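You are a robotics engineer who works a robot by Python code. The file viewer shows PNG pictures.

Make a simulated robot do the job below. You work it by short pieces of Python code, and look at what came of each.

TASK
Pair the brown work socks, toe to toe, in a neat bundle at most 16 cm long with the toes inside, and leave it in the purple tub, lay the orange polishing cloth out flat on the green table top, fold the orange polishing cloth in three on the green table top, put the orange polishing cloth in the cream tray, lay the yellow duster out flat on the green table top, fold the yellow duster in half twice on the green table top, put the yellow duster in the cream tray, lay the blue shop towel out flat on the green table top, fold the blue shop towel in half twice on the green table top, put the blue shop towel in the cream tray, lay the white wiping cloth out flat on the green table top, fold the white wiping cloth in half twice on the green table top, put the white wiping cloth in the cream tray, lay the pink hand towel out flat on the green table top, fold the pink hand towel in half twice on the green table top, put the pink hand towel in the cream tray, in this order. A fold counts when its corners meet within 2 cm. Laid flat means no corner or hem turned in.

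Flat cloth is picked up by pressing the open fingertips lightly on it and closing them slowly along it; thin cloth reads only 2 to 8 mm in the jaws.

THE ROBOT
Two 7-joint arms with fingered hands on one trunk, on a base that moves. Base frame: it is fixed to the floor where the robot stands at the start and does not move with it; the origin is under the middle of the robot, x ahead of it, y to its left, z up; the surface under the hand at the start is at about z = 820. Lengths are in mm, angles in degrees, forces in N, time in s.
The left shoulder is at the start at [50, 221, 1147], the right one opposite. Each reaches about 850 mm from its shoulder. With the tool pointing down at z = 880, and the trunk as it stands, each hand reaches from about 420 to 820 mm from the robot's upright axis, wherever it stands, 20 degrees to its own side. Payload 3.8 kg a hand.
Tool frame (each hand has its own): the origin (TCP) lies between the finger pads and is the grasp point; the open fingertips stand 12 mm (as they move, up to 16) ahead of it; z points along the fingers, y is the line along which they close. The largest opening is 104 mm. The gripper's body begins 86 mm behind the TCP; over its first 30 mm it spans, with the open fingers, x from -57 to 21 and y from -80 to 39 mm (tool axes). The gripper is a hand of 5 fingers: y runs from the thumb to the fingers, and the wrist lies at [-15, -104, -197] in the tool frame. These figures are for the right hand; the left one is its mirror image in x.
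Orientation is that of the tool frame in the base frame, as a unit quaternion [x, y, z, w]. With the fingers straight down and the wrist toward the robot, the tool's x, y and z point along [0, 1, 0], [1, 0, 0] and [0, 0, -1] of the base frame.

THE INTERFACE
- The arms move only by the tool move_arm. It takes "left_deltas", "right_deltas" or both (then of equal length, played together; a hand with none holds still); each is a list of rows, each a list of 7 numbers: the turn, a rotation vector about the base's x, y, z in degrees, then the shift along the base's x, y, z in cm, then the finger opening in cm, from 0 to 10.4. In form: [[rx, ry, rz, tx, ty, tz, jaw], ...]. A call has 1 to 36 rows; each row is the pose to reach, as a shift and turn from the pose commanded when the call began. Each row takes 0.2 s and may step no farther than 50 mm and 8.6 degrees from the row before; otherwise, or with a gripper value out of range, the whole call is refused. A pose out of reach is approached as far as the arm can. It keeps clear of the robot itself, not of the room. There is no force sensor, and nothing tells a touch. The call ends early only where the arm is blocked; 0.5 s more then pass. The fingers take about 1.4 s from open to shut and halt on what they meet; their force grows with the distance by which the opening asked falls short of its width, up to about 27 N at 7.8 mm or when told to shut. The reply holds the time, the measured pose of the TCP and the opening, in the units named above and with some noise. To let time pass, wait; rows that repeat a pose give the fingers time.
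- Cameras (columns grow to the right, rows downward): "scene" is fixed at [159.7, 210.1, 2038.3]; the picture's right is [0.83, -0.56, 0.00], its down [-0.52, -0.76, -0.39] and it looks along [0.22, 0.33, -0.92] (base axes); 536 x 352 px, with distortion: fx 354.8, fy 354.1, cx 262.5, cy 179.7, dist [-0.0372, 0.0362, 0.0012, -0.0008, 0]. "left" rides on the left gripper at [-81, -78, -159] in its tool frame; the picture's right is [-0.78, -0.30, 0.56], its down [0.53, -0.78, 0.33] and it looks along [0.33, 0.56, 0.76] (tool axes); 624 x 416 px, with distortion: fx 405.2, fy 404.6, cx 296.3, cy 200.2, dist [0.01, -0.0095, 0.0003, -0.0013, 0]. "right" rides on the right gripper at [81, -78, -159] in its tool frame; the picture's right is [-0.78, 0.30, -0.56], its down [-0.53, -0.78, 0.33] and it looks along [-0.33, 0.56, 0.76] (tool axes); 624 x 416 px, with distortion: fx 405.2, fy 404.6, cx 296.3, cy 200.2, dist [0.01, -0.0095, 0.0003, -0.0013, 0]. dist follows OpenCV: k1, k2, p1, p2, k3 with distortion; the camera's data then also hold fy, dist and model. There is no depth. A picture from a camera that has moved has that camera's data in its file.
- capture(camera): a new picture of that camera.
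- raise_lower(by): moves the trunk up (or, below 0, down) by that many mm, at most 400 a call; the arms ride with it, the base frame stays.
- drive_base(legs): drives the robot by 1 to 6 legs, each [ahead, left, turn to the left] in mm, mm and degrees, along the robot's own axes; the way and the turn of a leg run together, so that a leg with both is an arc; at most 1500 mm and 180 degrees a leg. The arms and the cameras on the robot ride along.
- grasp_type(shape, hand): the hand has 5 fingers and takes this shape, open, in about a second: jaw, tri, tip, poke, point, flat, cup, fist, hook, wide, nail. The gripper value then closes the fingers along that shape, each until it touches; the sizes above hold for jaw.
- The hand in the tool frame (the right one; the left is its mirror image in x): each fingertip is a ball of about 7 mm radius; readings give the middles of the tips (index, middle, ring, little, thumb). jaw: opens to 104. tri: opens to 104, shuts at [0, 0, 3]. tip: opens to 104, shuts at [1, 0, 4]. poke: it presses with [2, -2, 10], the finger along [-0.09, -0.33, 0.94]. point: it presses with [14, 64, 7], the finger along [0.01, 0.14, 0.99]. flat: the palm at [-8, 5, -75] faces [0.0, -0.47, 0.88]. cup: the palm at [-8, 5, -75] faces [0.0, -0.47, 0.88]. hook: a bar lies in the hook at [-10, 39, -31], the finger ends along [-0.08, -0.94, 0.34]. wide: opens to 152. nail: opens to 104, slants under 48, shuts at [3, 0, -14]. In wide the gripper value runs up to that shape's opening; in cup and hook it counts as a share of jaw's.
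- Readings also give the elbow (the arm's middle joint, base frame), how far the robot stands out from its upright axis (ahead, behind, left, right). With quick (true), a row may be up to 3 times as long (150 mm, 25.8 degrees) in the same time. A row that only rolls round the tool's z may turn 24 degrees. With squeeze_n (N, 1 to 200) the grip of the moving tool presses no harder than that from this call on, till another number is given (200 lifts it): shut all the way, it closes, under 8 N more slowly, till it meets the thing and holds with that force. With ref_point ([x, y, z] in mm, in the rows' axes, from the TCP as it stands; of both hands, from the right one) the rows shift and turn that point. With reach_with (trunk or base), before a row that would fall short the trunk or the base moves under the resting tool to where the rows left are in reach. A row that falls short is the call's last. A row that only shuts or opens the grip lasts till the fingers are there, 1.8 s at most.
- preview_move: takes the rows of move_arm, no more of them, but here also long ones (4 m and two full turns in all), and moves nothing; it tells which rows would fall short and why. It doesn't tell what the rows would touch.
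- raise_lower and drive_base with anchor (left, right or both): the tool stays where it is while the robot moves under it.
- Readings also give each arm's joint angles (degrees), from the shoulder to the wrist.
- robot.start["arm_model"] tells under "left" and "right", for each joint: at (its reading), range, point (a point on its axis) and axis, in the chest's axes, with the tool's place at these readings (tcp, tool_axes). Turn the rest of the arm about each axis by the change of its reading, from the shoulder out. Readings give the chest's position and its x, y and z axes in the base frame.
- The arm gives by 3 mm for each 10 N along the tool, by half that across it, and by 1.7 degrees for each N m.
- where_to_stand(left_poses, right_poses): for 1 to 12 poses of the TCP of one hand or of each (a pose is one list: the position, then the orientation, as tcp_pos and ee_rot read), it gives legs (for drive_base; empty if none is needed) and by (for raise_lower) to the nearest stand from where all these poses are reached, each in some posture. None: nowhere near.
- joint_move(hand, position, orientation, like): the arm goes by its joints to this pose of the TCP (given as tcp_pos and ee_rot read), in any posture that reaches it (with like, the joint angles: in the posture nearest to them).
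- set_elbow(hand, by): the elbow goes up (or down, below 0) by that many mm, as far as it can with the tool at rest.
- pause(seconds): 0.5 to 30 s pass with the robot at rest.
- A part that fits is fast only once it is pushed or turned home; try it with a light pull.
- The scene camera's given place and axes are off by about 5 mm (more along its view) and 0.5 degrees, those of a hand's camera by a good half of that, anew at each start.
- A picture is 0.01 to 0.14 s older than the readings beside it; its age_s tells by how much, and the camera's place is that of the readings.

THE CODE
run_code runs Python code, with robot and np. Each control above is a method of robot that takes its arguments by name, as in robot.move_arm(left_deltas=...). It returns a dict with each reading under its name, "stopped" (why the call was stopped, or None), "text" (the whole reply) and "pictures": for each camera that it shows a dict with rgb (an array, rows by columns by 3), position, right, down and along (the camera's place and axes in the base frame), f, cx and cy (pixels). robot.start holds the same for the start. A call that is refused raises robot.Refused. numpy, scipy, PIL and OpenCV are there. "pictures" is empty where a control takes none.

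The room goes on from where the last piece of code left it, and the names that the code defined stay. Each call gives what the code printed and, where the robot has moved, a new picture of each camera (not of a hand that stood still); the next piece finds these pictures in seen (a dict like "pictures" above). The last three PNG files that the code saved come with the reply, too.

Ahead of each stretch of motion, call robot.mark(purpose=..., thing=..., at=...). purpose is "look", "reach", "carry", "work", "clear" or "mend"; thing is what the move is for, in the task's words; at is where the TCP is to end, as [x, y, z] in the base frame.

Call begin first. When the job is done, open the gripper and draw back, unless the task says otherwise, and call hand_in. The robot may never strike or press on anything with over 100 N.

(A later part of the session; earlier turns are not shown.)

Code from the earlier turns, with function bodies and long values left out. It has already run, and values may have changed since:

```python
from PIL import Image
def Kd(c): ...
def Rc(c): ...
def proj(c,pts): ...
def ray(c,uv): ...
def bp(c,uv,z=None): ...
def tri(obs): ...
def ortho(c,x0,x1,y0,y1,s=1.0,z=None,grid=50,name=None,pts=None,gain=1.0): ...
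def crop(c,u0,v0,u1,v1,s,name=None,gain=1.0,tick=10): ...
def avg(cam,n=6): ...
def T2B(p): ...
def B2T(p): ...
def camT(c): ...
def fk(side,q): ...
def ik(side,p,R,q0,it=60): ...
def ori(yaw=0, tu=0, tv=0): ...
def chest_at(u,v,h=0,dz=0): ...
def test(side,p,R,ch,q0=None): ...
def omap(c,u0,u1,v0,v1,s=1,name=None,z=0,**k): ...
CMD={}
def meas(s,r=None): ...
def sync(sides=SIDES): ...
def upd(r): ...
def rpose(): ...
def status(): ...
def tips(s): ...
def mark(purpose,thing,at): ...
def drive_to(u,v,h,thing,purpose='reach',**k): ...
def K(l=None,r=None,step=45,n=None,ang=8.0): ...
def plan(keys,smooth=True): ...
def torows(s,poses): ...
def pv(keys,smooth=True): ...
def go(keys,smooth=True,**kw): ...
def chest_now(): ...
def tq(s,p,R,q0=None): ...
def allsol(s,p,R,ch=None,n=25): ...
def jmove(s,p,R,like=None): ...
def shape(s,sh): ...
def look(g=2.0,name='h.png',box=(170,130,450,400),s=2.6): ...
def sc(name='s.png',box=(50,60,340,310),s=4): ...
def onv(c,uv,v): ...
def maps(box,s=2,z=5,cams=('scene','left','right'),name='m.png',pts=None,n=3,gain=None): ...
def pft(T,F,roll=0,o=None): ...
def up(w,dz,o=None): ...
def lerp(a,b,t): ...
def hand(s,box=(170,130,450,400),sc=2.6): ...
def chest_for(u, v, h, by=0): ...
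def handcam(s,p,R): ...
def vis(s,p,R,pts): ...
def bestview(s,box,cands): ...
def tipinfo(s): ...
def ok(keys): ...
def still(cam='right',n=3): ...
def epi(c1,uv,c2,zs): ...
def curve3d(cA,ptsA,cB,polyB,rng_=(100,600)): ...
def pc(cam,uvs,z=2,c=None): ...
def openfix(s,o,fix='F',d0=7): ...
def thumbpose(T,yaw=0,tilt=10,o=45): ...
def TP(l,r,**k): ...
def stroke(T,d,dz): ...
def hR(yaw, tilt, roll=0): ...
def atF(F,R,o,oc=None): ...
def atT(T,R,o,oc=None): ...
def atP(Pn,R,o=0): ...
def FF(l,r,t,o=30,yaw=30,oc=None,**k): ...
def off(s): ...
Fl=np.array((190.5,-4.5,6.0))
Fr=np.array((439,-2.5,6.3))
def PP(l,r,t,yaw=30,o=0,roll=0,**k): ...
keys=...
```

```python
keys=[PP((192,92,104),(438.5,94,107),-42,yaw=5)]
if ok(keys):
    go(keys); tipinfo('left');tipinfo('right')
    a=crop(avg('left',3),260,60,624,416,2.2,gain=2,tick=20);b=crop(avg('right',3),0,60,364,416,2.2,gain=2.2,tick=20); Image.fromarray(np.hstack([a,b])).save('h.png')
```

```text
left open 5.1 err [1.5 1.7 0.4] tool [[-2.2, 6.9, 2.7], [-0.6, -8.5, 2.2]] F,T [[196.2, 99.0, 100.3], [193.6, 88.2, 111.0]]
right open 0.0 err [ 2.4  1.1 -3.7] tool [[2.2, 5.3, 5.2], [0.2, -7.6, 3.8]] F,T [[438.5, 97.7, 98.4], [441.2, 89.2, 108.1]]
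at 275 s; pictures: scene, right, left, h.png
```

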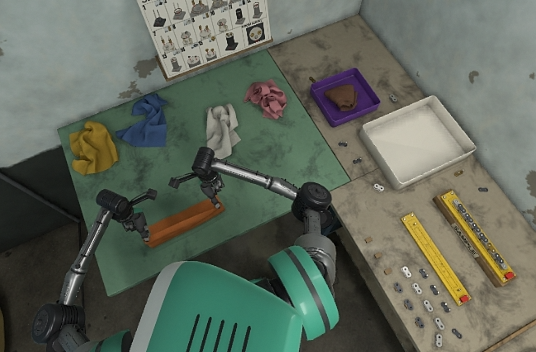

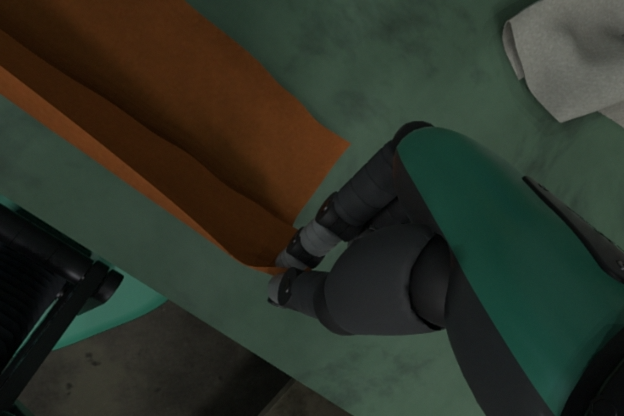

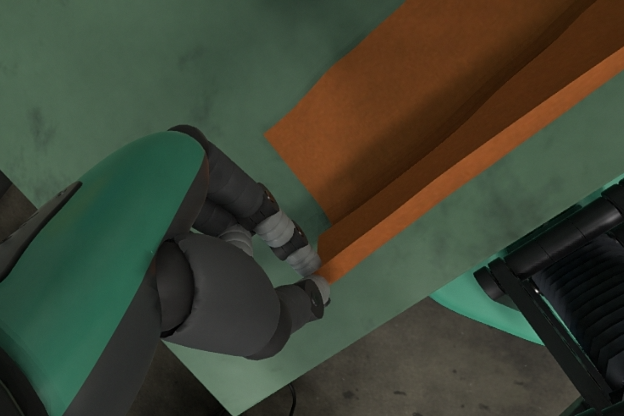

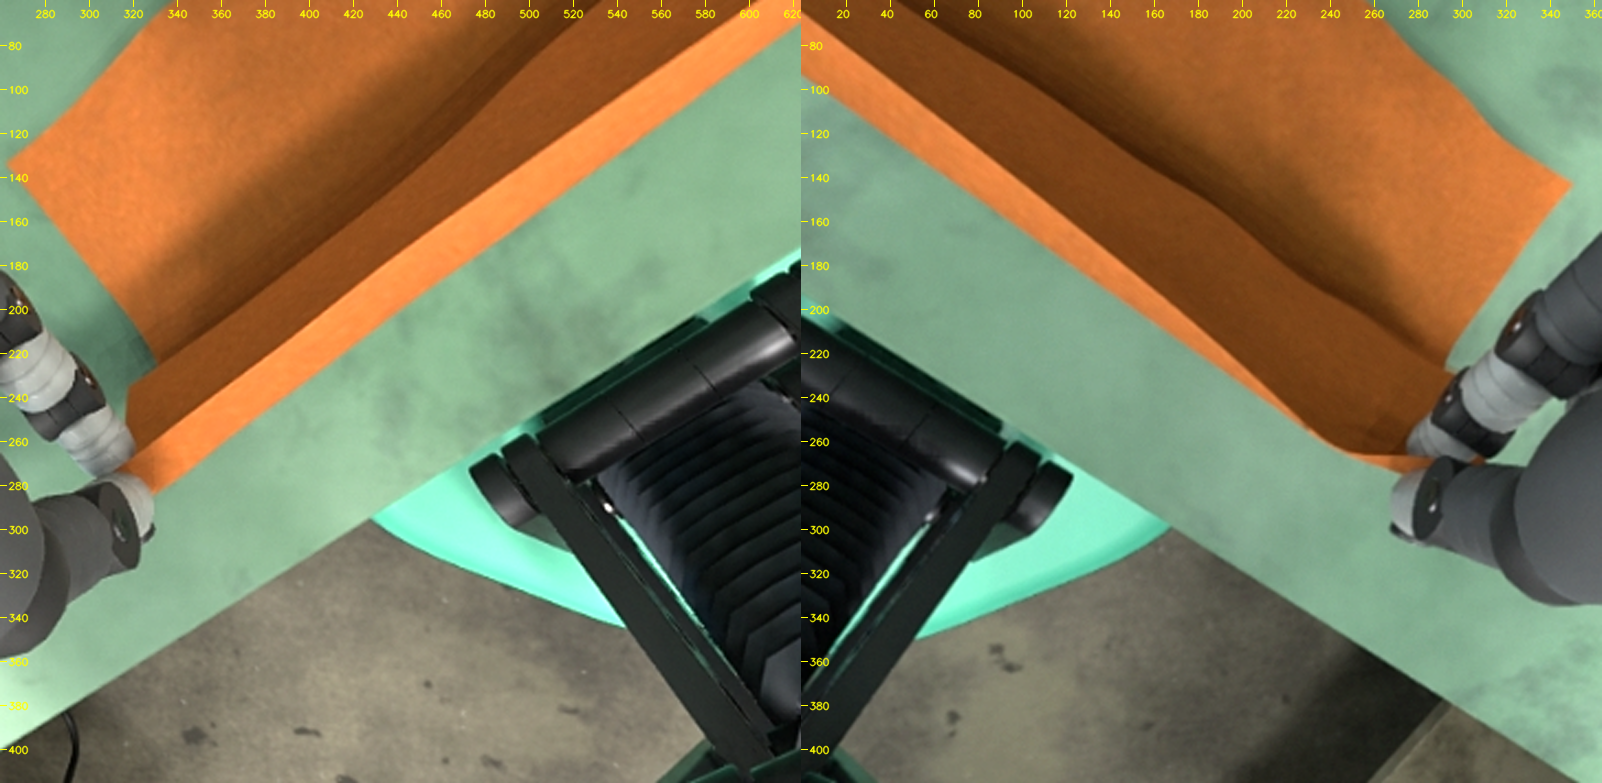

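```python
cl=avg('left',3);cr=avg('right',3)
print(camT(cl)['position'].round(),camT(cr)['position'].round())
for v in (88,93,98): print(v,onv(cl,[(317,236),(380,185),(440,132)],v).round().tolist(),onv(cr,[(300,232),(240,195),(150,126)],v).round().tolist())
print('far corners',pc('left',[(263,134)],1),pc('right',[(350,142)],1))
print('base lift-off',pc('left',[(330,224),(320,205)],1),pc('right',[(293,225),(300,210)],1))
crop(cl,280,150,420,300,7,'a.png',gain=2.3,tick=20);
```

```text
[279. 135. 277.] [356. 138. 279.]
88 [[175.0, 88.0, 12.0], [231.0, 88.0, 8.0], [282.0, 88.0, -10.0]] [[517.0, 88.0, -100.0], [433.0, 88.0, -48.0], [345.0, 88.0, -44.0]]
93 [[186.0, 93.0, 40.0], [236.0, 93.0, 36.0], [282.0, 93.0, 20.0]] [[501.0, 93.0, -62.0], [425.0, 93.0, -16.0], [346.0, 93.0, -12.0]]
98 [[197.0, 98.0, 68.0], [241.0, 98.0, 65.0], [281.0, 98.0, 51.0]] [[485.0, 98.0, -25.0], [417.0, 98.0, 17.0], [347.0, 98.0, 20.0]]
far corners [[191.4 167.3]] [[457.3 175.4]]
base lift-off [[184.3  87. ]
 [188.2 102.4]] [[466.4 102.2]
 [462.7 114.2]]
at 275 s; pictures: a.png
```

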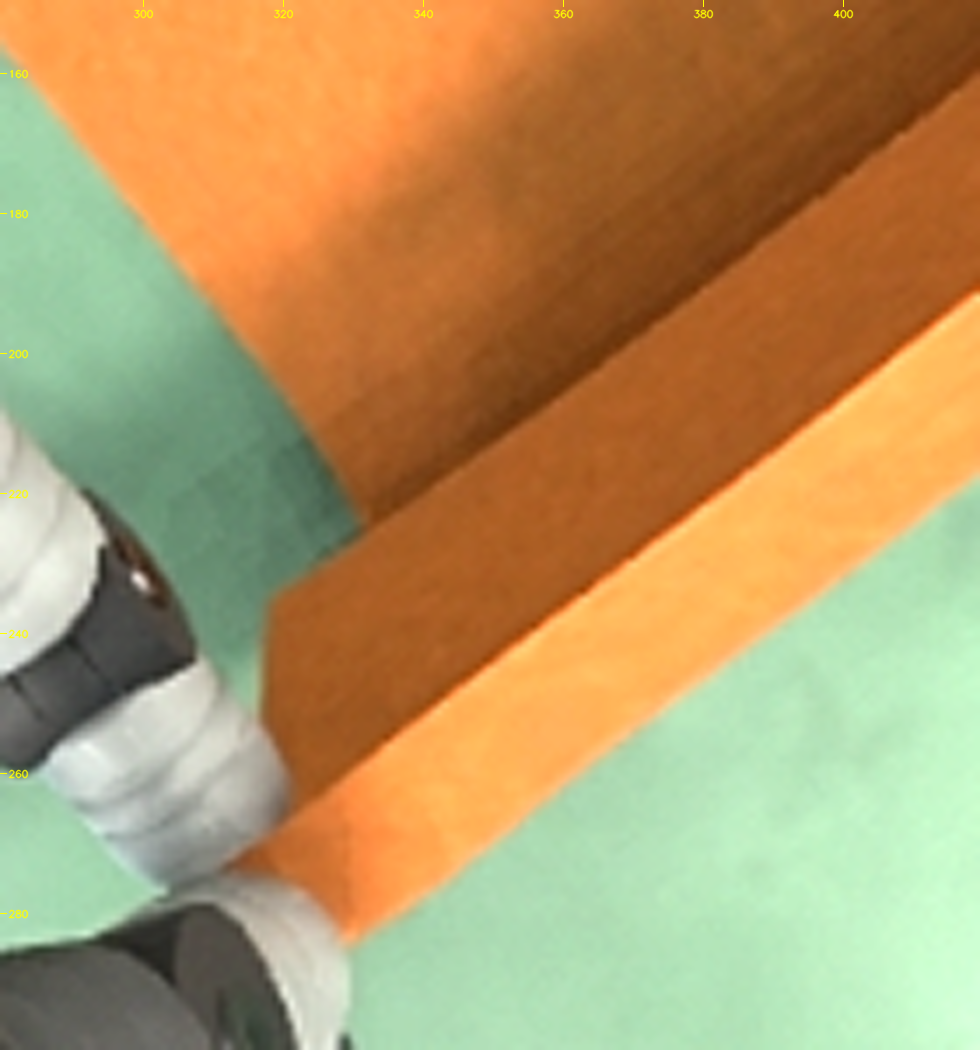

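```python
mark('work','orange polishing cloth',(441,167,20))
keys=[PP((193,83,79),(438.5,86,81),-42,yaw=5,step=9)]
for a in (20,40,60,77):
    a=np.radians(a); f=a/np.radians(77)
    keys.append(PP((193+5*f,83+77*np.sin(a),1+78*np.cos(a)),(438.5+3*f,86+82*np.sin(a),3+78*np.cos(a)),-42,yaw=5,step=14))
if ok(keys):
    go(keys); tipinfo('left');tipinfo('right'); cs=maps((160,490,50,210),3,z=4,cams=('scene','left','right'))
```

```text
left open 5.1 err [1.8 1.4 0.7] tool [[-2.2, 6.9, 2.7], [-0.6, -8.5, 2.2]] F,T [[202.5, 164.8, 15.2], [199.9, 153.9, 25.9]]
right open 0.0 err [ 1.9  0.2 -0.9] tool [[2.2, 5.3, 5.2], [0.2, -8.7, 4.2]] F,T [[440.9, 168.7, 14.8], [443.7, 159.1, 24.9]]
at 279 s; pictures: scene, right, left, m.png
```

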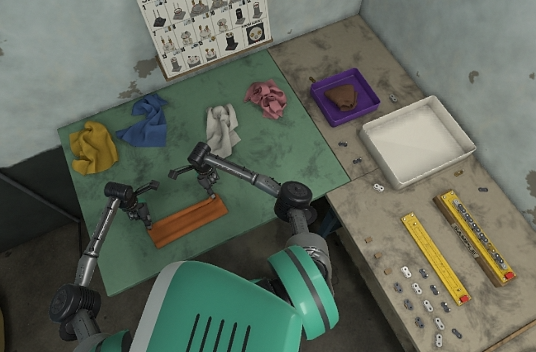

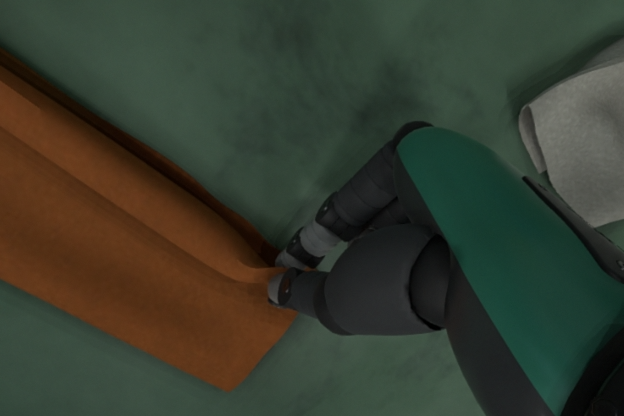

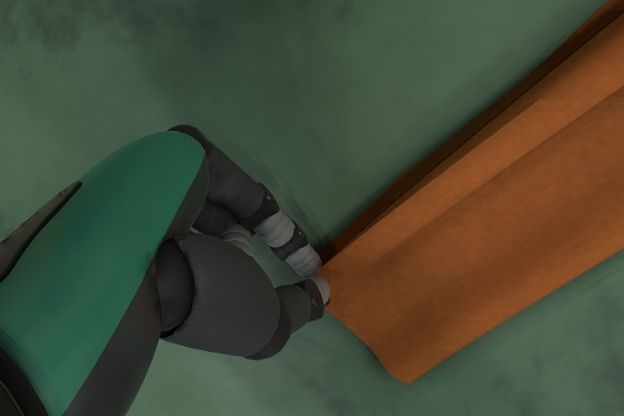

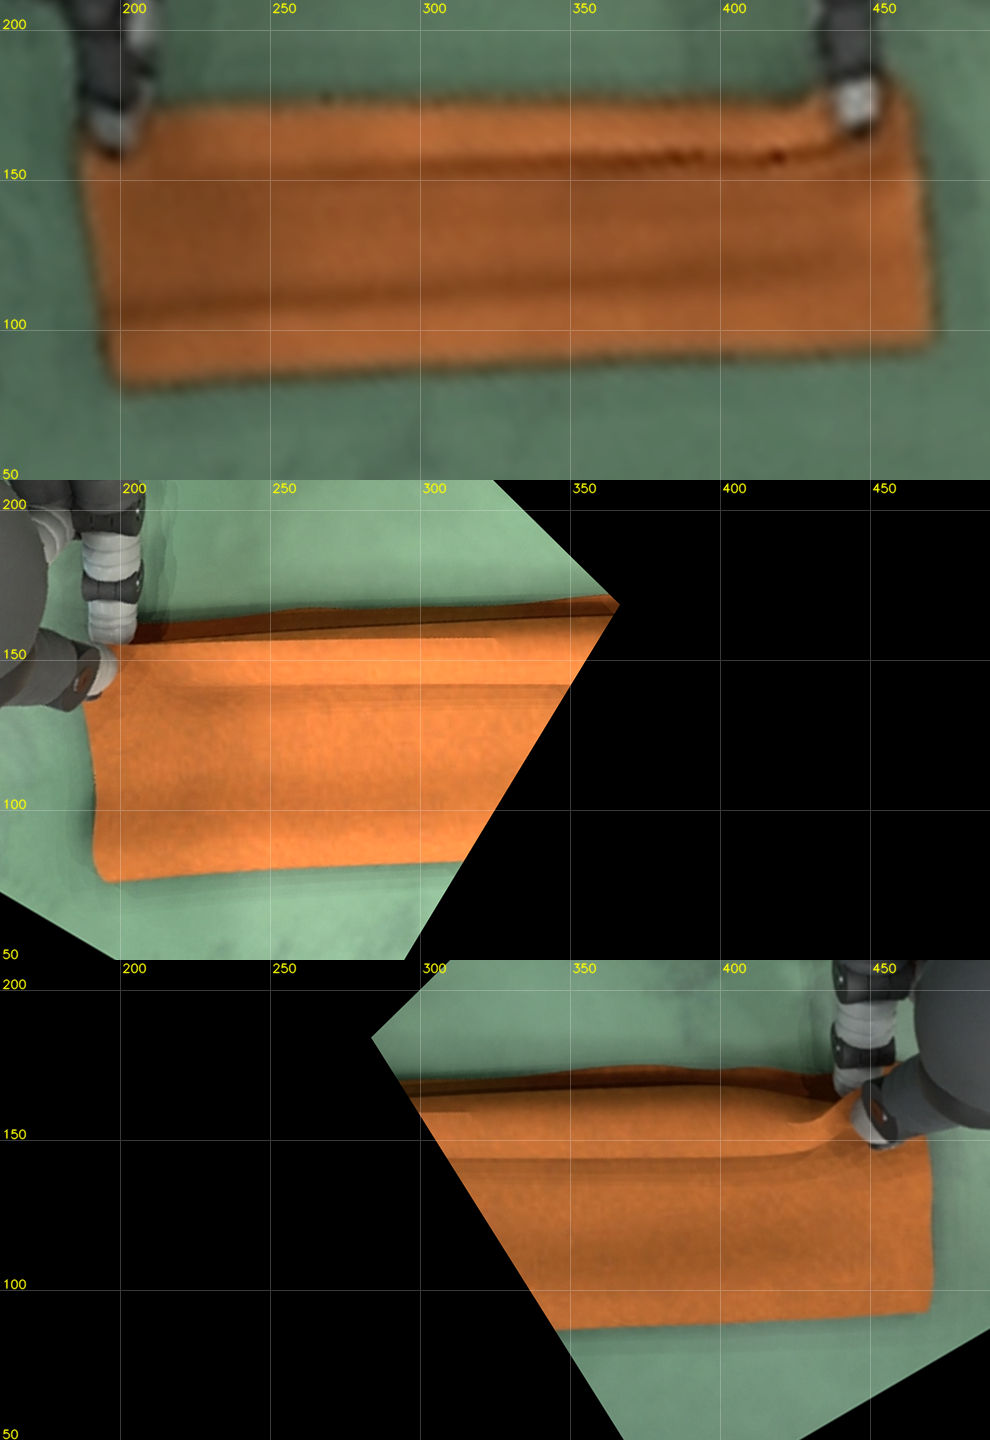

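```python
mark('clear','orange polishing cloth',(450,200,70))
go([PP((198.5,163,17),(441.5,171,19),-42,yaw=5,n=1)])
a=openfix('left',24,d0=3);b=openfix('right',24,d0=3)
go([K(l=a,r=b,n=3),K(l=up(a,[-3,22,8]),r=up(b,[3,22,8]),step=10),K(l=((180,150,75),ori(0,0,-10),30),r=((470,150,75),ori(0,0,-10),30),step=20)],squeeze_n=200)
cs=maps((160,490,50,210),3,z=4,cams=('scene','left','right'))
```

```text
at 282 s; pictures: scene, right, left, m.png
```

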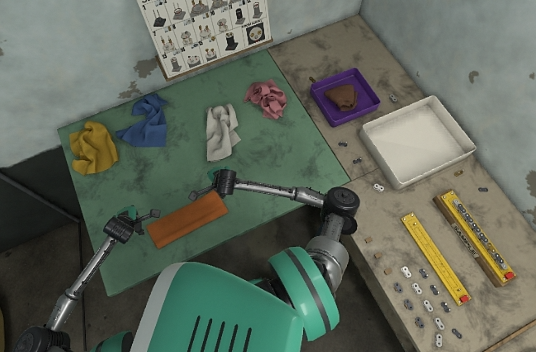

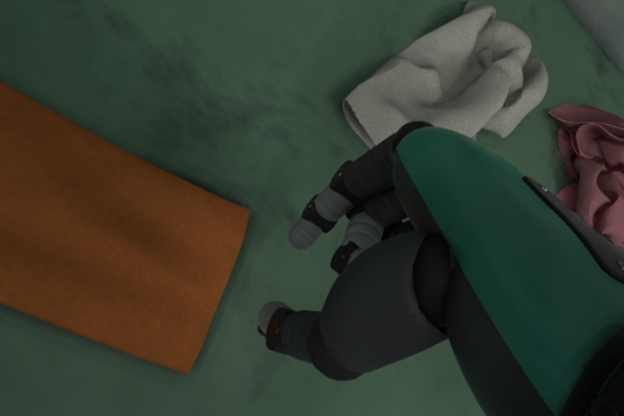

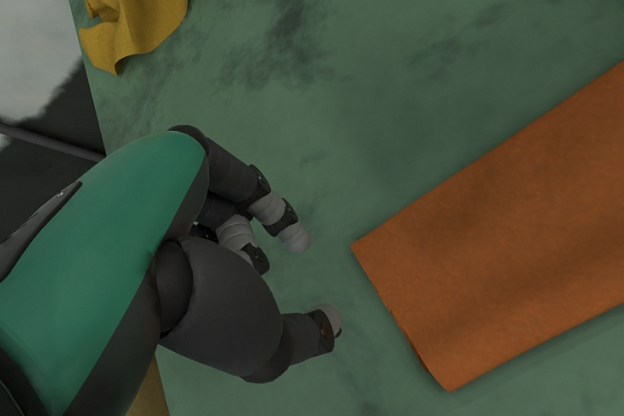

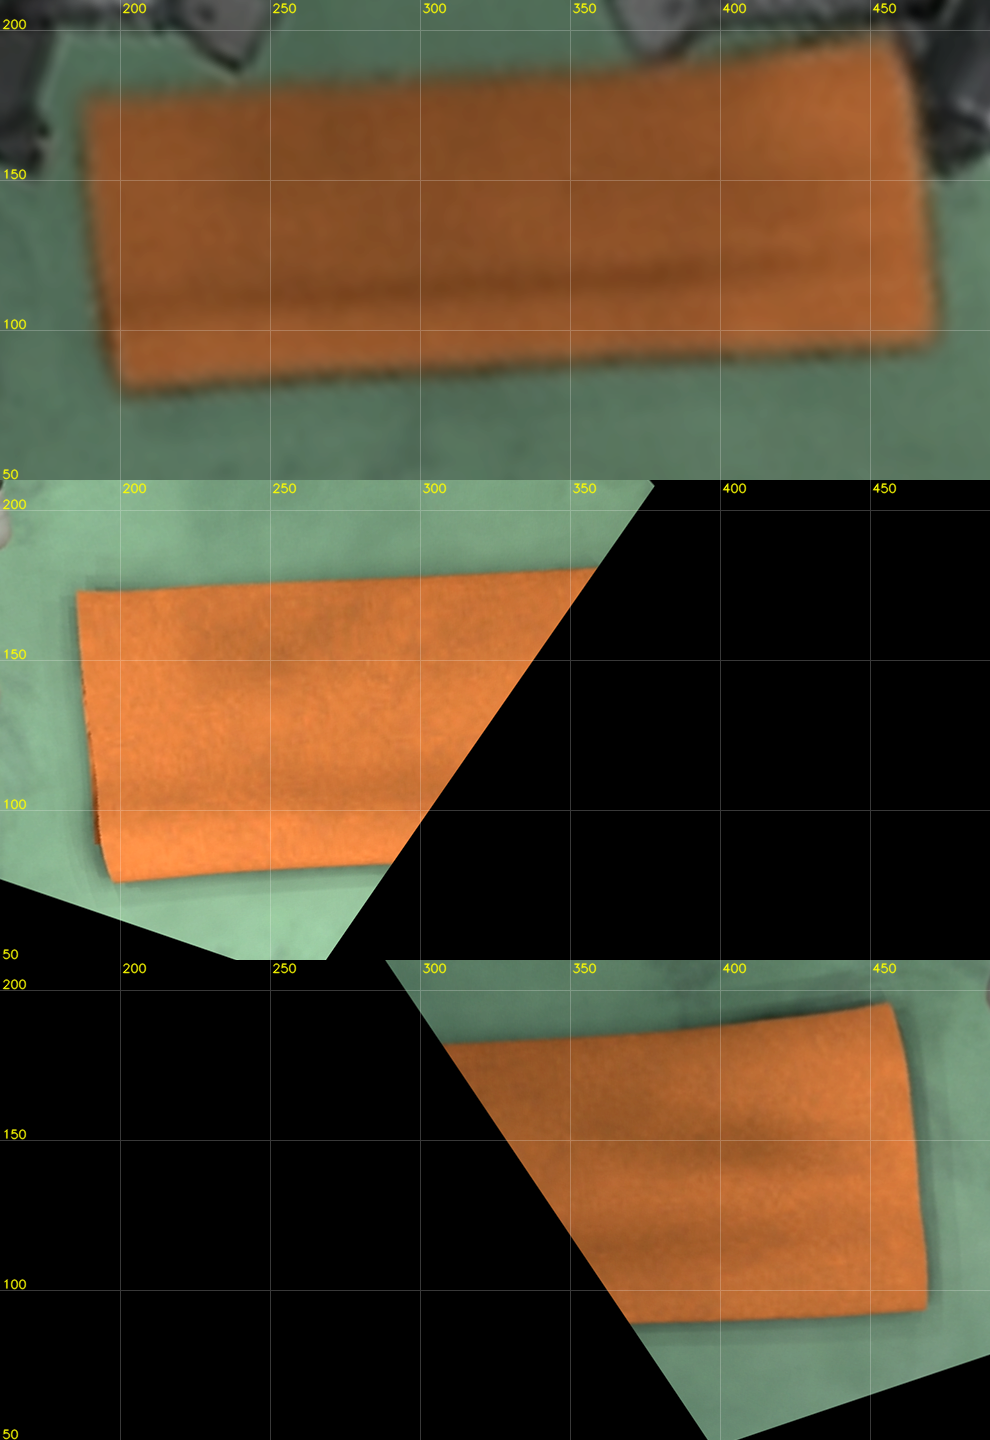

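```python
mark('reach','orange polishing cloth',(430,-10,3))
Fl=np.array((231,123,8.0));Fr=np.array((427,134,8.3))
keys=[FF(Fl+[0,0,12],Fr+[0,0,12],-8,o=36,step=22),FF(Fl,Fr,-8,o=36,step=4),FF((226,6,8.0),(422.3,8,8.3),-8,o=36,step=14)]
k2=[FF((226,2,24),(422,4,24),0,o=38,step=8),PP((222,-62,14),(426,-60,14),35,o=42,yaw=25,step=18),PP((224,-50,-2),(424,-48,0),60,o=42,yaw=25),PP((226,-13,-1),(422,-11,1),60,o=42,yaw=25,step=12)]
if ok(keys+k2):
    go(keys,smooth=False); tipinfo('left');tipinfo('right'); cs=maps((160,490,-70,110),3,z=2,cams=('left','right'))
```

```text
left open 37.0 err [1.5 0.1 1.3] tool [[-1.9, 24.1, 2.6], [-0.1, -26.4, 3.0]] F,T [[228.9, 4.6, 10.7], [202.2, -37.8, 17.5]]
right open 34.5 err [1.1 1.7 0.2] tool [[-0.1, 24.6, 3.6], [0.2, -26.3, 3.4]] F,T [[423.6, 9.5, 9.1], [448.6, -34.3, 15.9]]
at 287 s; pictures: scene, right, left, m.png
```

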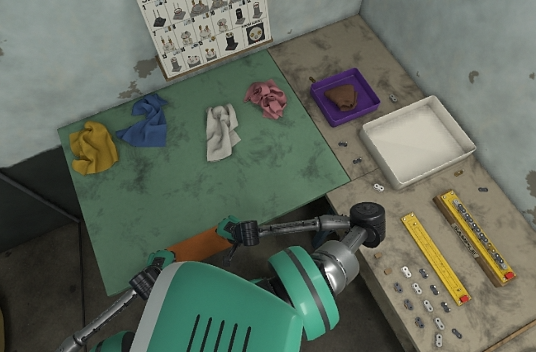

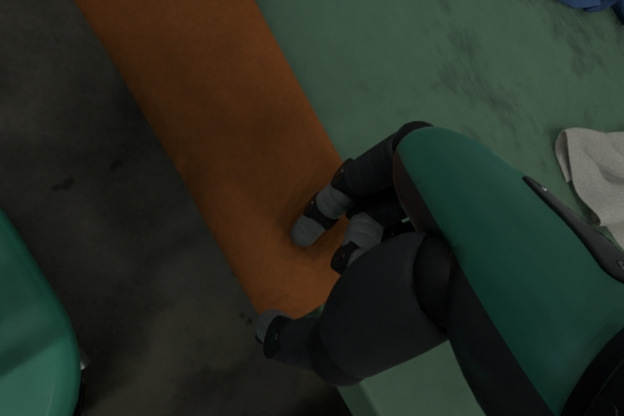

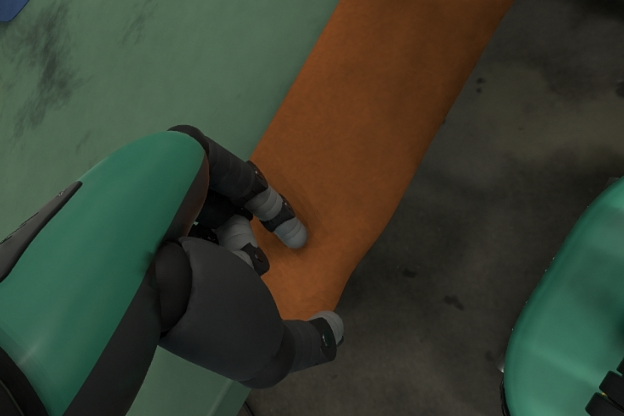

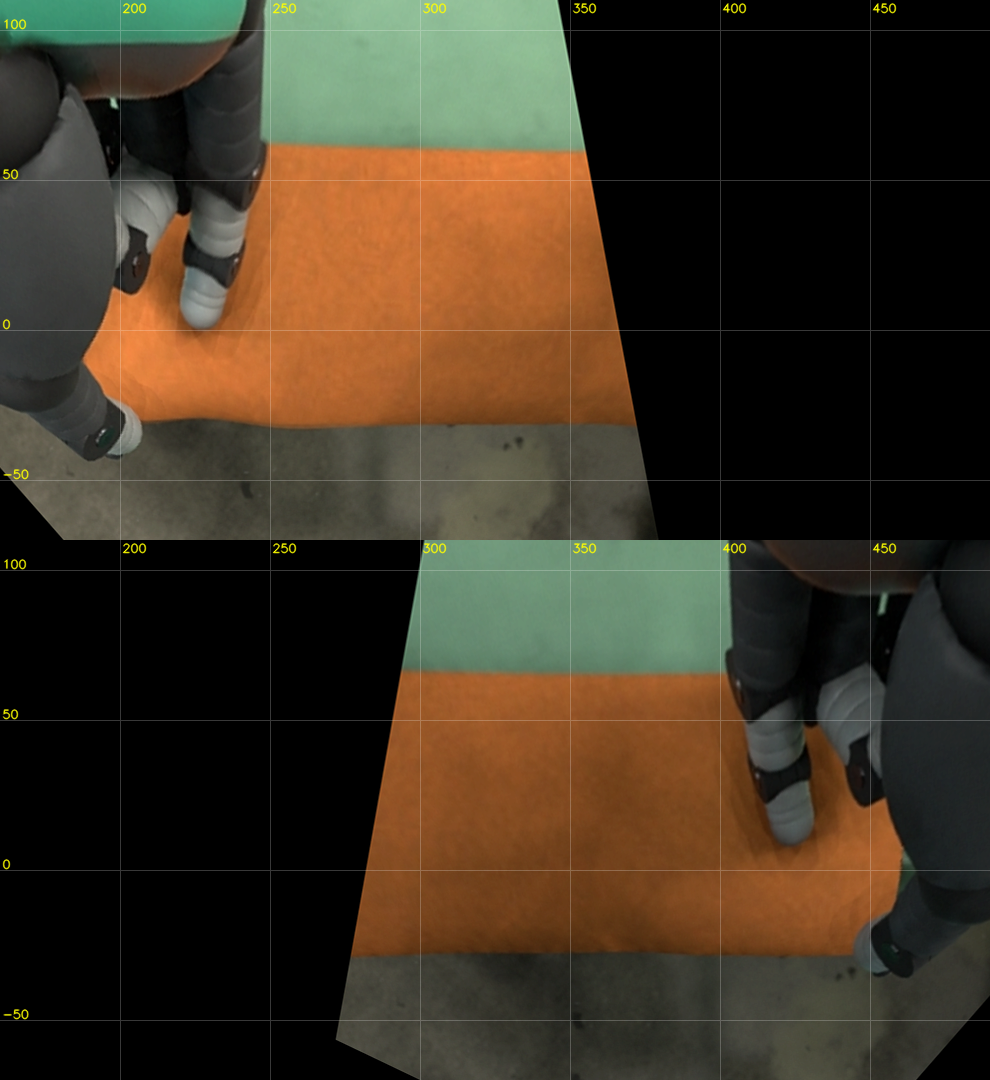

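```python
keys=[FF((226,3,15),(422.3,5,16),0,o=58,step=8,n=2),FF((228,-4,19),(420,-2,21),58,o=58,yaw=25)]
k2=[PP((226,-10,2),(422,-8,4),58,o=14,yaw=25,n=5),PP((226,-10,3),(422,-8,5),58,o=0,yaw=25,n=4)]
if ok(keys+k2):
    go(keys,squeeze_n=200); tipinfo('left');tipinfo('right'); look(name='h0.png')
    go(k2,squeeze_n=8); tipinfo('left');tipinfo('right'); look()
```

```text
left open 56.5 err [0.5 0.8 1.1] tool [[0.3, 35.4, 3.5], [-0.1, -36.9, 2.8]] F,T [[227.9, -3.9, 19.9], [211.8, -39.1, -41.1]]
right open 58.5 err [ 3.8  0.5 -2.5] tool [[0.7, 35.9, 4.4], [-0.1, -36.8, 3.1]] F,T [[423.0, -1.5, 18.2], [440.6, -37.1, -42.7]]
left open 0.1 err [ 1.6 -0.7  1.5] tool [[-0.8, 5.8, 4.4], [1.1, -5.5, 4.0]] F,T [[229.9, -7.5, 8.9], [225.5, -12.4, -0.5]]
right open 0.2 err [ 2.6  0.6 -1.7] tool [[2.5, 1.8, 3.3], [0.0, -5.3, 4.1]] F,T [[422.0, -7.7, 4.9], [425.6, -9.4, -1.6]]
at 294 s; pictures: scene, right, left, h0.png, h.png
```

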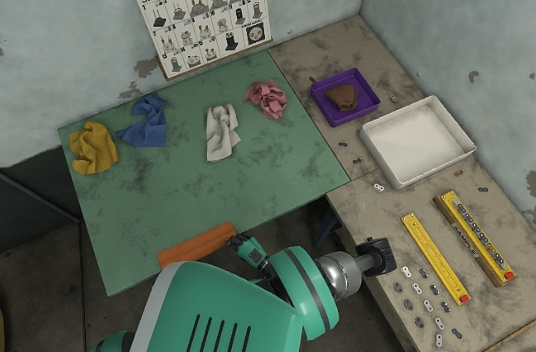

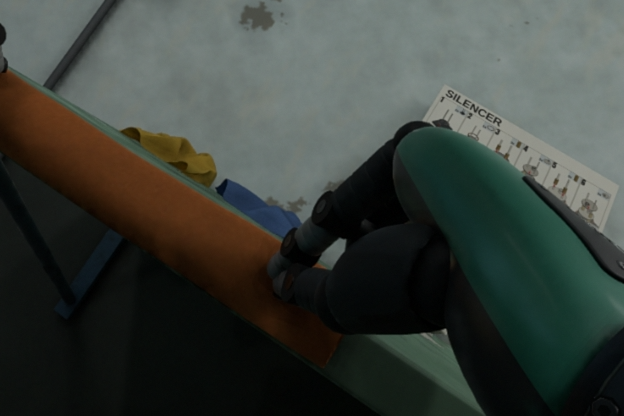

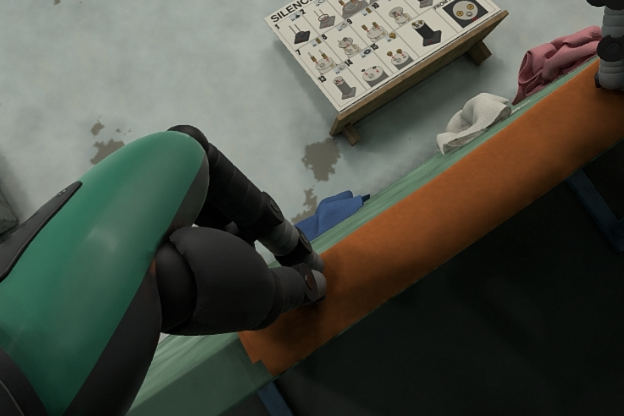

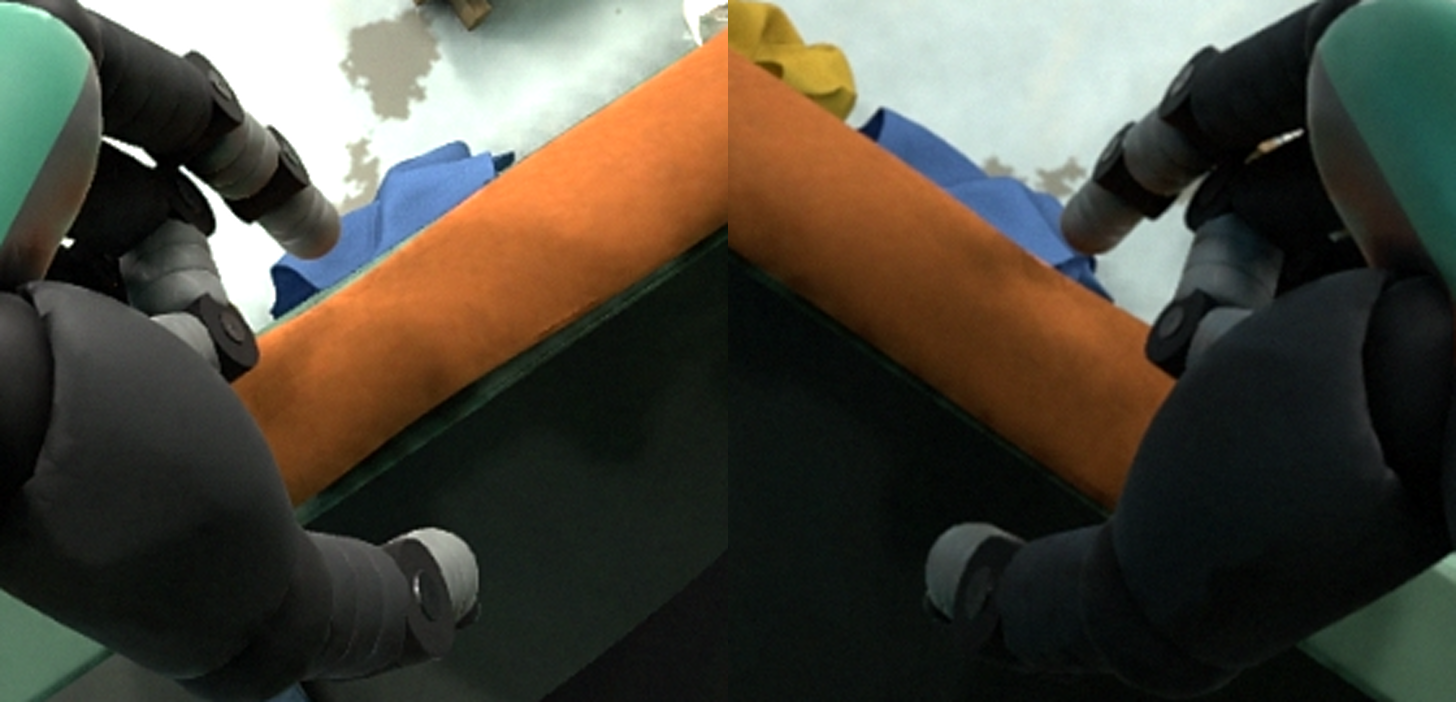

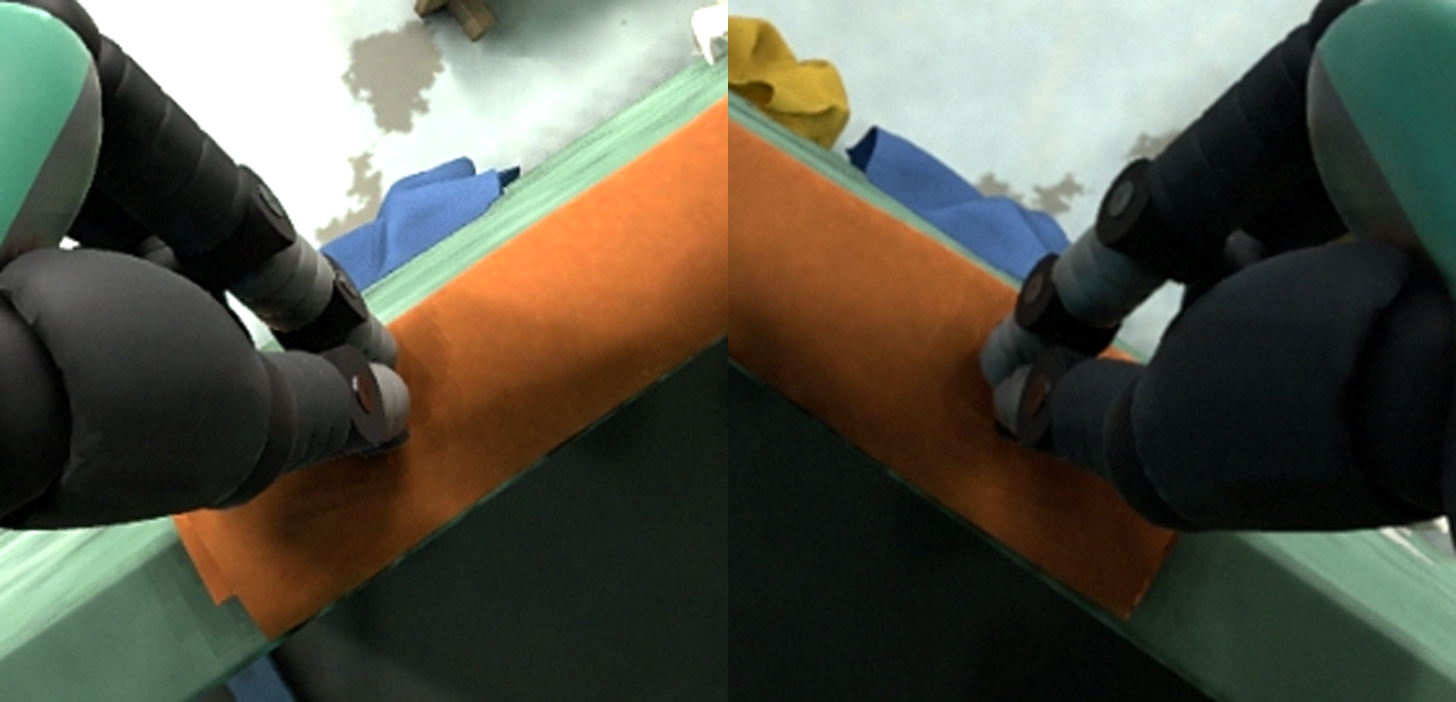

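```python
def onu(c,uv,u):
    c=camT(c); d=ray(c,uv); t=(u-c['position'][0])/d[:,0]; return c['position']+d*t[:,None]
cl=avg('left',5);cr=avg('right',5)
a=crop(cl,220,300,340,410,6,gain=2.6,tick=10);b=crop(cr,260,290,380,400,6,gain=3.2,tick=10); Image.fromarray(np.hstack([a,b])).save('h.png')
print(camT(cl)['position'].round(),camT(cr)['position'].round())
for u in (184,188): print(onu(cl,[(276,376),(254,362),(237,329)],u).round(1).tolist())
for u in (460,464): print(onu(cr,[(324,368),(342,336)],u).round(1).tolist())
print(proj(camT(cl),[(188,0,0),(188,0,-30),(188,0,-40),(300,0,-30),(300,0,-40)]).round())
omap(avg('scene',3),160,490,-50,110,3,'a.png',gain=1.4);
```

```text
[ 224. -206.   25.] [ 427. -204.   22.]
[[184.0, 23.6, -33.9], [184.0, -6.5, -15.1], [184.0, 0.8, 1.3]]
[[188.0, 0.4, -28.0], [188.0, -26.6, -11.1], [188.0, -20.0, 3.7]]
[[460.0, -15.5, -20.7], [460.0, -11.2, -5.2]]
[[464.0, 7.1, -25.9], [464.0, 12.0, -8.6]]
[[245. 327.]
 [278. 380.]
 [289. 398.]
 [462. 253.]
 [473. 270.]]
at 300 s; pictures: h.png, a.png
```

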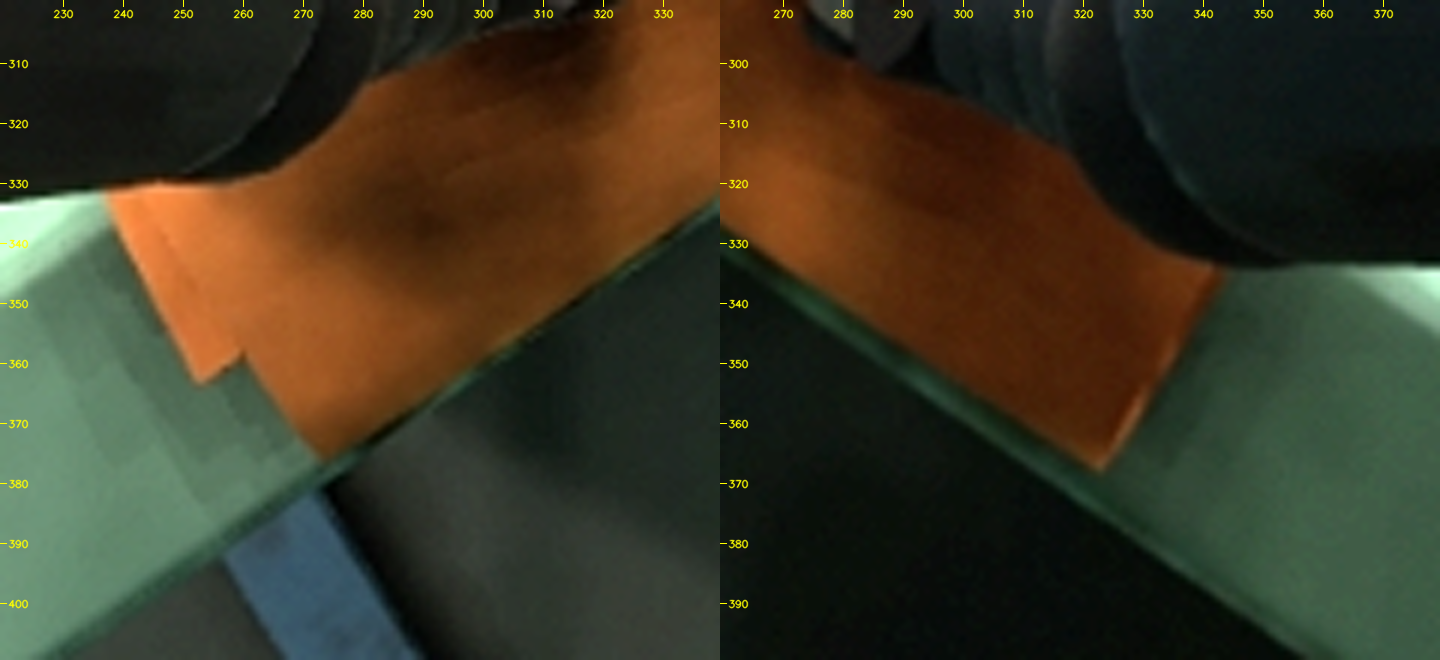

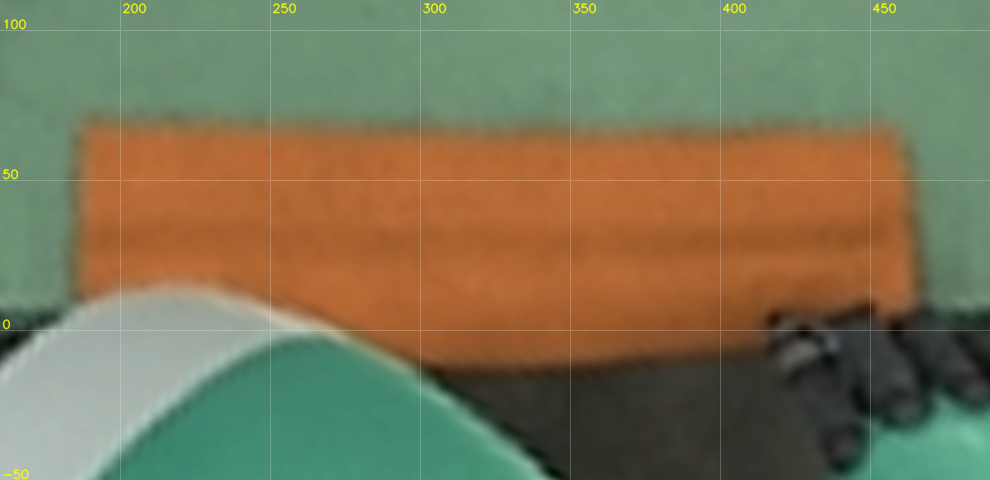

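```python
def TT(l,r,t,o=30,yaw=30,oc=None,**k): return K(l=atT(l,hR(-yaw,t),o,oc),r=atT(r,hR(yaw,t),o,oc),**k)
mark('mend','orange polishing cloth',(422,-8,4))
ul,ur=226,421
keys=[PP((224,-22,8),(424,-20,10),60,o=10,yaw=25,step=8),TT((ul-6,-45,-44),(ur+6,-43,-42),68,o=62,yaw=25,step=14),TT((ul,-10.5,-44),(ur,-8,-42),68,o=62,yaw=25,step=12),TT((ul,-10.5,-20),(ur,-8,-18),68,o=48,yaw=25,step=8)]
k2=[TT((ul,-10.5,-4),(ur,-8,-2),68,o=20,yaw=25,n=4),TT((ul,-10.5,-4),(ur,-8,-2),68,o=4,oc=0,yaw=25,n=5)]
if ok(keys+k2):
    go(keys,squeeze_n=200); tipinfo('left');tipinfo('right'); look(name='h0.png',box=(170,150,450,416))
```

```text
["left hand would fall short: row 4, 5, 6, 7, 8 (row 4: the arm would meet the robot's body; short by 4.0 mm and 1.0 degrees; another posture of the arm reaches the last po"]
at 300 s; pictures: scene
```

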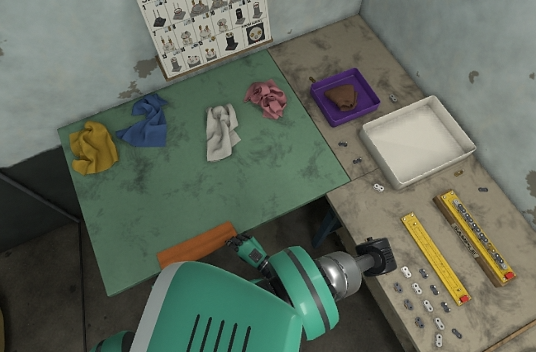

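```python
import inspect
status()
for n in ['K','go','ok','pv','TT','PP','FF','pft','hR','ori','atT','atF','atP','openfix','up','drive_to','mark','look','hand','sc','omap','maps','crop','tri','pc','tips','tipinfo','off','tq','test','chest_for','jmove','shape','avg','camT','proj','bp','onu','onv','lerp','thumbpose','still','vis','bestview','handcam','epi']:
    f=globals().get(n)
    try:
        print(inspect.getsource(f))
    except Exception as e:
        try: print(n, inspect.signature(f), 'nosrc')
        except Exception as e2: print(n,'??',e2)
```

```text
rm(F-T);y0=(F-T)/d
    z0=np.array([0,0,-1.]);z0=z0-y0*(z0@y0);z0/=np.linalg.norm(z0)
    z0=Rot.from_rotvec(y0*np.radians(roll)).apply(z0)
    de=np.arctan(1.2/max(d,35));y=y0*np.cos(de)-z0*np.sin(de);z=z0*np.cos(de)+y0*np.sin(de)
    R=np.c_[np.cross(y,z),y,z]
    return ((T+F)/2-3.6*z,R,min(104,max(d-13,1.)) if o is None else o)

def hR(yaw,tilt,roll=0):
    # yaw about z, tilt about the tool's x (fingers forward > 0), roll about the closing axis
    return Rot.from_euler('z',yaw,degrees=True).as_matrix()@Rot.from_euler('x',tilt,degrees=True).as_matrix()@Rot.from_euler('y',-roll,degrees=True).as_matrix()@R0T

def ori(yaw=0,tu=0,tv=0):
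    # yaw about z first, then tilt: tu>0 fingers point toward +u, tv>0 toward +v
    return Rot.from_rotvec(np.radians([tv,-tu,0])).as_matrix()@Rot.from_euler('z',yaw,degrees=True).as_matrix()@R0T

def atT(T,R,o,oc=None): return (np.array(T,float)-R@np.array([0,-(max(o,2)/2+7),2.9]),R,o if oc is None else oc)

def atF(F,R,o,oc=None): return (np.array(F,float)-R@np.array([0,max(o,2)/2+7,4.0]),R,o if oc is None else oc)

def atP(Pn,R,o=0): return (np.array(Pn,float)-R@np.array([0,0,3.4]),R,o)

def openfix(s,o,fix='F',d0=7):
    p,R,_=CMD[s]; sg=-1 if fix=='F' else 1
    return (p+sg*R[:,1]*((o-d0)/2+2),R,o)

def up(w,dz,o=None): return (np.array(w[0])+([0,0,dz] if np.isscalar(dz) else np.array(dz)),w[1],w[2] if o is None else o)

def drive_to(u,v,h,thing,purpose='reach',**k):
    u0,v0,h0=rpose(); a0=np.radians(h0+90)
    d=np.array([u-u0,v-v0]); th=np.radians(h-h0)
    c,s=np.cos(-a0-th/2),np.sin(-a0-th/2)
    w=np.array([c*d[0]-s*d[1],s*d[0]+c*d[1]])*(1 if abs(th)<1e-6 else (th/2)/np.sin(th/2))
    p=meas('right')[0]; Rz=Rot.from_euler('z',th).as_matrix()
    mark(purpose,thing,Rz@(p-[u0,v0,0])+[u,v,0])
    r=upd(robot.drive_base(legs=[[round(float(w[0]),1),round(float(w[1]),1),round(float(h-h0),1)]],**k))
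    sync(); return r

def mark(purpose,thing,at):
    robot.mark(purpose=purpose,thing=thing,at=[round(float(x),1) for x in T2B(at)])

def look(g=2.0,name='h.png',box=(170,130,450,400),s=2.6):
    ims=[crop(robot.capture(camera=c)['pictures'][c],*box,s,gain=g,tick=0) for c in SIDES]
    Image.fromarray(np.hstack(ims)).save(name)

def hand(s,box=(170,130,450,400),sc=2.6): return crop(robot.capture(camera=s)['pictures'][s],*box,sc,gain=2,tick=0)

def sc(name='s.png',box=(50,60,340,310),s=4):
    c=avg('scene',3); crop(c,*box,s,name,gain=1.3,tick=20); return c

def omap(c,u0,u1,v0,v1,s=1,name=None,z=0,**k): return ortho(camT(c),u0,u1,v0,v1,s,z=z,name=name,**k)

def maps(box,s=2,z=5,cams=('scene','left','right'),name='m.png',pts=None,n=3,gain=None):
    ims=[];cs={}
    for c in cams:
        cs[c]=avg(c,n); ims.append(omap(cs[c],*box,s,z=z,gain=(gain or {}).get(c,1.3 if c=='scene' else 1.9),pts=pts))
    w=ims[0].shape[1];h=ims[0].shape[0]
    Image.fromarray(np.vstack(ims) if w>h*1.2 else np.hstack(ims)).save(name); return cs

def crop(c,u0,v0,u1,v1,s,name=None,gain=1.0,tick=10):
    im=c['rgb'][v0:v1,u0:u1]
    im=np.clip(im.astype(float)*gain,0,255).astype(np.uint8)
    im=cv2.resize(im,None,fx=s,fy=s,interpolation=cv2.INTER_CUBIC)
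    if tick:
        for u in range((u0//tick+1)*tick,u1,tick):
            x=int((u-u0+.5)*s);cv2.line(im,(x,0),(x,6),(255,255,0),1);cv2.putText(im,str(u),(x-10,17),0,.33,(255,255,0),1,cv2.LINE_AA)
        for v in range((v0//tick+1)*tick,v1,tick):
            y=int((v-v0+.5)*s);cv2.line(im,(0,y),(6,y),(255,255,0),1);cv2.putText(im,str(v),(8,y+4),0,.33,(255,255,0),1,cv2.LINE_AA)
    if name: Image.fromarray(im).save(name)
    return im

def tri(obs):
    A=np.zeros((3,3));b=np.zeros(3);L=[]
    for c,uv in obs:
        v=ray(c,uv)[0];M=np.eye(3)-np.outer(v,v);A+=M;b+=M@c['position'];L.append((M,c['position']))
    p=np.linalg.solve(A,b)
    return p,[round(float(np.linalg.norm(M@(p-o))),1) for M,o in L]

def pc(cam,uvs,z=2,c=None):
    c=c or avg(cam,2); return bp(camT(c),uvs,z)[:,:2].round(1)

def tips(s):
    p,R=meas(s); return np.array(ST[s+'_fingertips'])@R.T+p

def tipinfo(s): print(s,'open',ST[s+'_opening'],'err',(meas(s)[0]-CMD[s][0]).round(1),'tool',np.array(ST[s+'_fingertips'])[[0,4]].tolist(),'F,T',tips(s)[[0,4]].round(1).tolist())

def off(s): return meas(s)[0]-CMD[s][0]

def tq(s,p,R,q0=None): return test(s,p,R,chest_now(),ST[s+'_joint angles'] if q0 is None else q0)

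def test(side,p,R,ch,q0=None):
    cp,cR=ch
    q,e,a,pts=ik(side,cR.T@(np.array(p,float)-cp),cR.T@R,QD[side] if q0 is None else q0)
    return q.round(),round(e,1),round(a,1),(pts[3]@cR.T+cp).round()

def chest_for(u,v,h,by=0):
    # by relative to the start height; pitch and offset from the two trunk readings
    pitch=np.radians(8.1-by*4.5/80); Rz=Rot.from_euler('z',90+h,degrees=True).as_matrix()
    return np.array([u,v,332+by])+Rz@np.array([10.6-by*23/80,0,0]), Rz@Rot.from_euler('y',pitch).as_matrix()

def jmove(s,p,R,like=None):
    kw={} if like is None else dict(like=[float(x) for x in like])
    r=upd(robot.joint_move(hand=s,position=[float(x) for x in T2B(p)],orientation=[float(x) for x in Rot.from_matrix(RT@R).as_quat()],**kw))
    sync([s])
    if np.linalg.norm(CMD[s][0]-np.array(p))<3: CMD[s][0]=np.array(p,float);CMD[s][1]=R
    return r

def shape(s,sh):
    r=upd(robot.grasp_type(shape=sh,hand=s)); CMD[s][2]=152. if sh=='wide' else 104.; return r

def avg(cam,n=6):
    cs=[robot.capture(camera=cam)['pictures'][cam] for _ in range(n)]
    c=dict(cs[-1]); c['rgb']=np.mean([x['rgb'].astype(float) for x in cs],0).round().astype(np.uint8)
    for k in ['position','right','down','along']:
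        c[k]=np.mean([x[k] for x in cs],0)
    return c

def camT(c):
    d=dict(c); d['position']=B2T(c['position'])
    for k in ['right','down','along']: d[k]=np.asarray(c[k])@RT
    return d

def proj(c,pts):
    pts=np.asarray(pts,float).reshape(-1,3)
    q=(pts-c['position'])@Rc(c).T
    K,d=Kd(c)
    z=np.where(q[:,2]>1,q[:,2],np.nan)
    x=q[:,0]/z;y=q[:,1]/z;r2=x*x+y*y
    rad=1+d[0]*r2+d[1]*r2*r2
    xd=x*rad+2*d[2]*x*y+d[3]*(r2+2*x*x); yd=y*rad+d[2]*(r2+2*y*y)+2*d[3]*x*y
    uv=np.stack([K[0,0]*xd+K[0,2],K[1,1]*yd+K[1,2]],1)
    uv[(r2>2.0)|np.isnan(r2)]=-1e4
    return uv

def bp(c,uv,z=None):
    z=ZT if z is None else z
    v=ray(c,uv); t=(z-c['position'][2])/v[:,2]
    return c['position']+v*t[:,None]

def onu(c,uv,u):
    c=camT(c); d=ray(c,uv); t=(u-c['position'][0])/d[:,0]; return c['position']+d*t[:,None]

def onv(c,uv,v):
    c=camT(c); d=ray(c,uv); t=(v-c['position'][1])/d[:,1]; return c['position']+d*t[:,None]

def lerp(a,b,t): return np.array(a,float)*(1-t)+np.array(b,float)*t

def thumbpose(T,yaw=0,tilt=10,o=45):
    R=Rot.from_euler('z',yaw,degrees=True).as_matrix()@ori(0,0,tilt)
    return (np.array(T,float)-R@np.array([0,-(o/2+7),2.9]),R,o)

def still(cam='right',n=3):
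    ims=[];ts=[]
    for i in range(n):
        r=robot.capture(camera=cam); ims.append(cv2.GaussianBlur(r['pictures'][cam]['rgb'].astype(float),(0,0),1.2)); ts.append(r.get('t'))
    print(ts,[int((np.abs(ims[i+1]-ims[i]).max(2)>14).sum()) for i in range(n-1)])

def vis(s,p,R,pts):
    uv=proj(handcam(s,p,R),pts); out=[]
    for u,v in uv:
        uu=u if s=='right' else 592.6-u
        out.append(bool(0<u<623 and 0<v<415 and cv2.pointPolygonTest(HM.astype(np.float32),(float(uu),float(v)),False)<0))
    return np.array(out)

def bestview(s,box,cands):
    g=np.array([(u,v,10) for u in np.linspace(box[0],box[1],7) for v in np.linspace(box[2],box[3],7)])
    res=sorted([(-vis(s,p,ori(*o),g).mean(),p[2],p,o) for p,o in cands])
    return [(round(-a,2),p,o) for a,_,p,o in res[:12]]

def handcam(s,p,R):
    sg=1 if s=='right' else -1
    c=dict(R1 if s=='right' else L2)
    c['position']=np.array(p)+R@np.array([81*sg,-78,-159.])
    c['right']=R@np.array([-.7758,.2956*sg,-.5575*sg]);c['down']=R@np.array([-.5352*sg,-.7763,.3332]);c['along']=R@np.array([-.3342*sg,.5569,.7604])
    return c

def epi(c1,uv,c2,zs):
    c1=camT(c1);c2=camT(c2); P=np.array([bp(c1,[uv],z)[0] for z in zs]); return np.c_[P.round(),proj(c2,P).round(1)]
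at 300 s; pictures: none, as the robot has not moved
```

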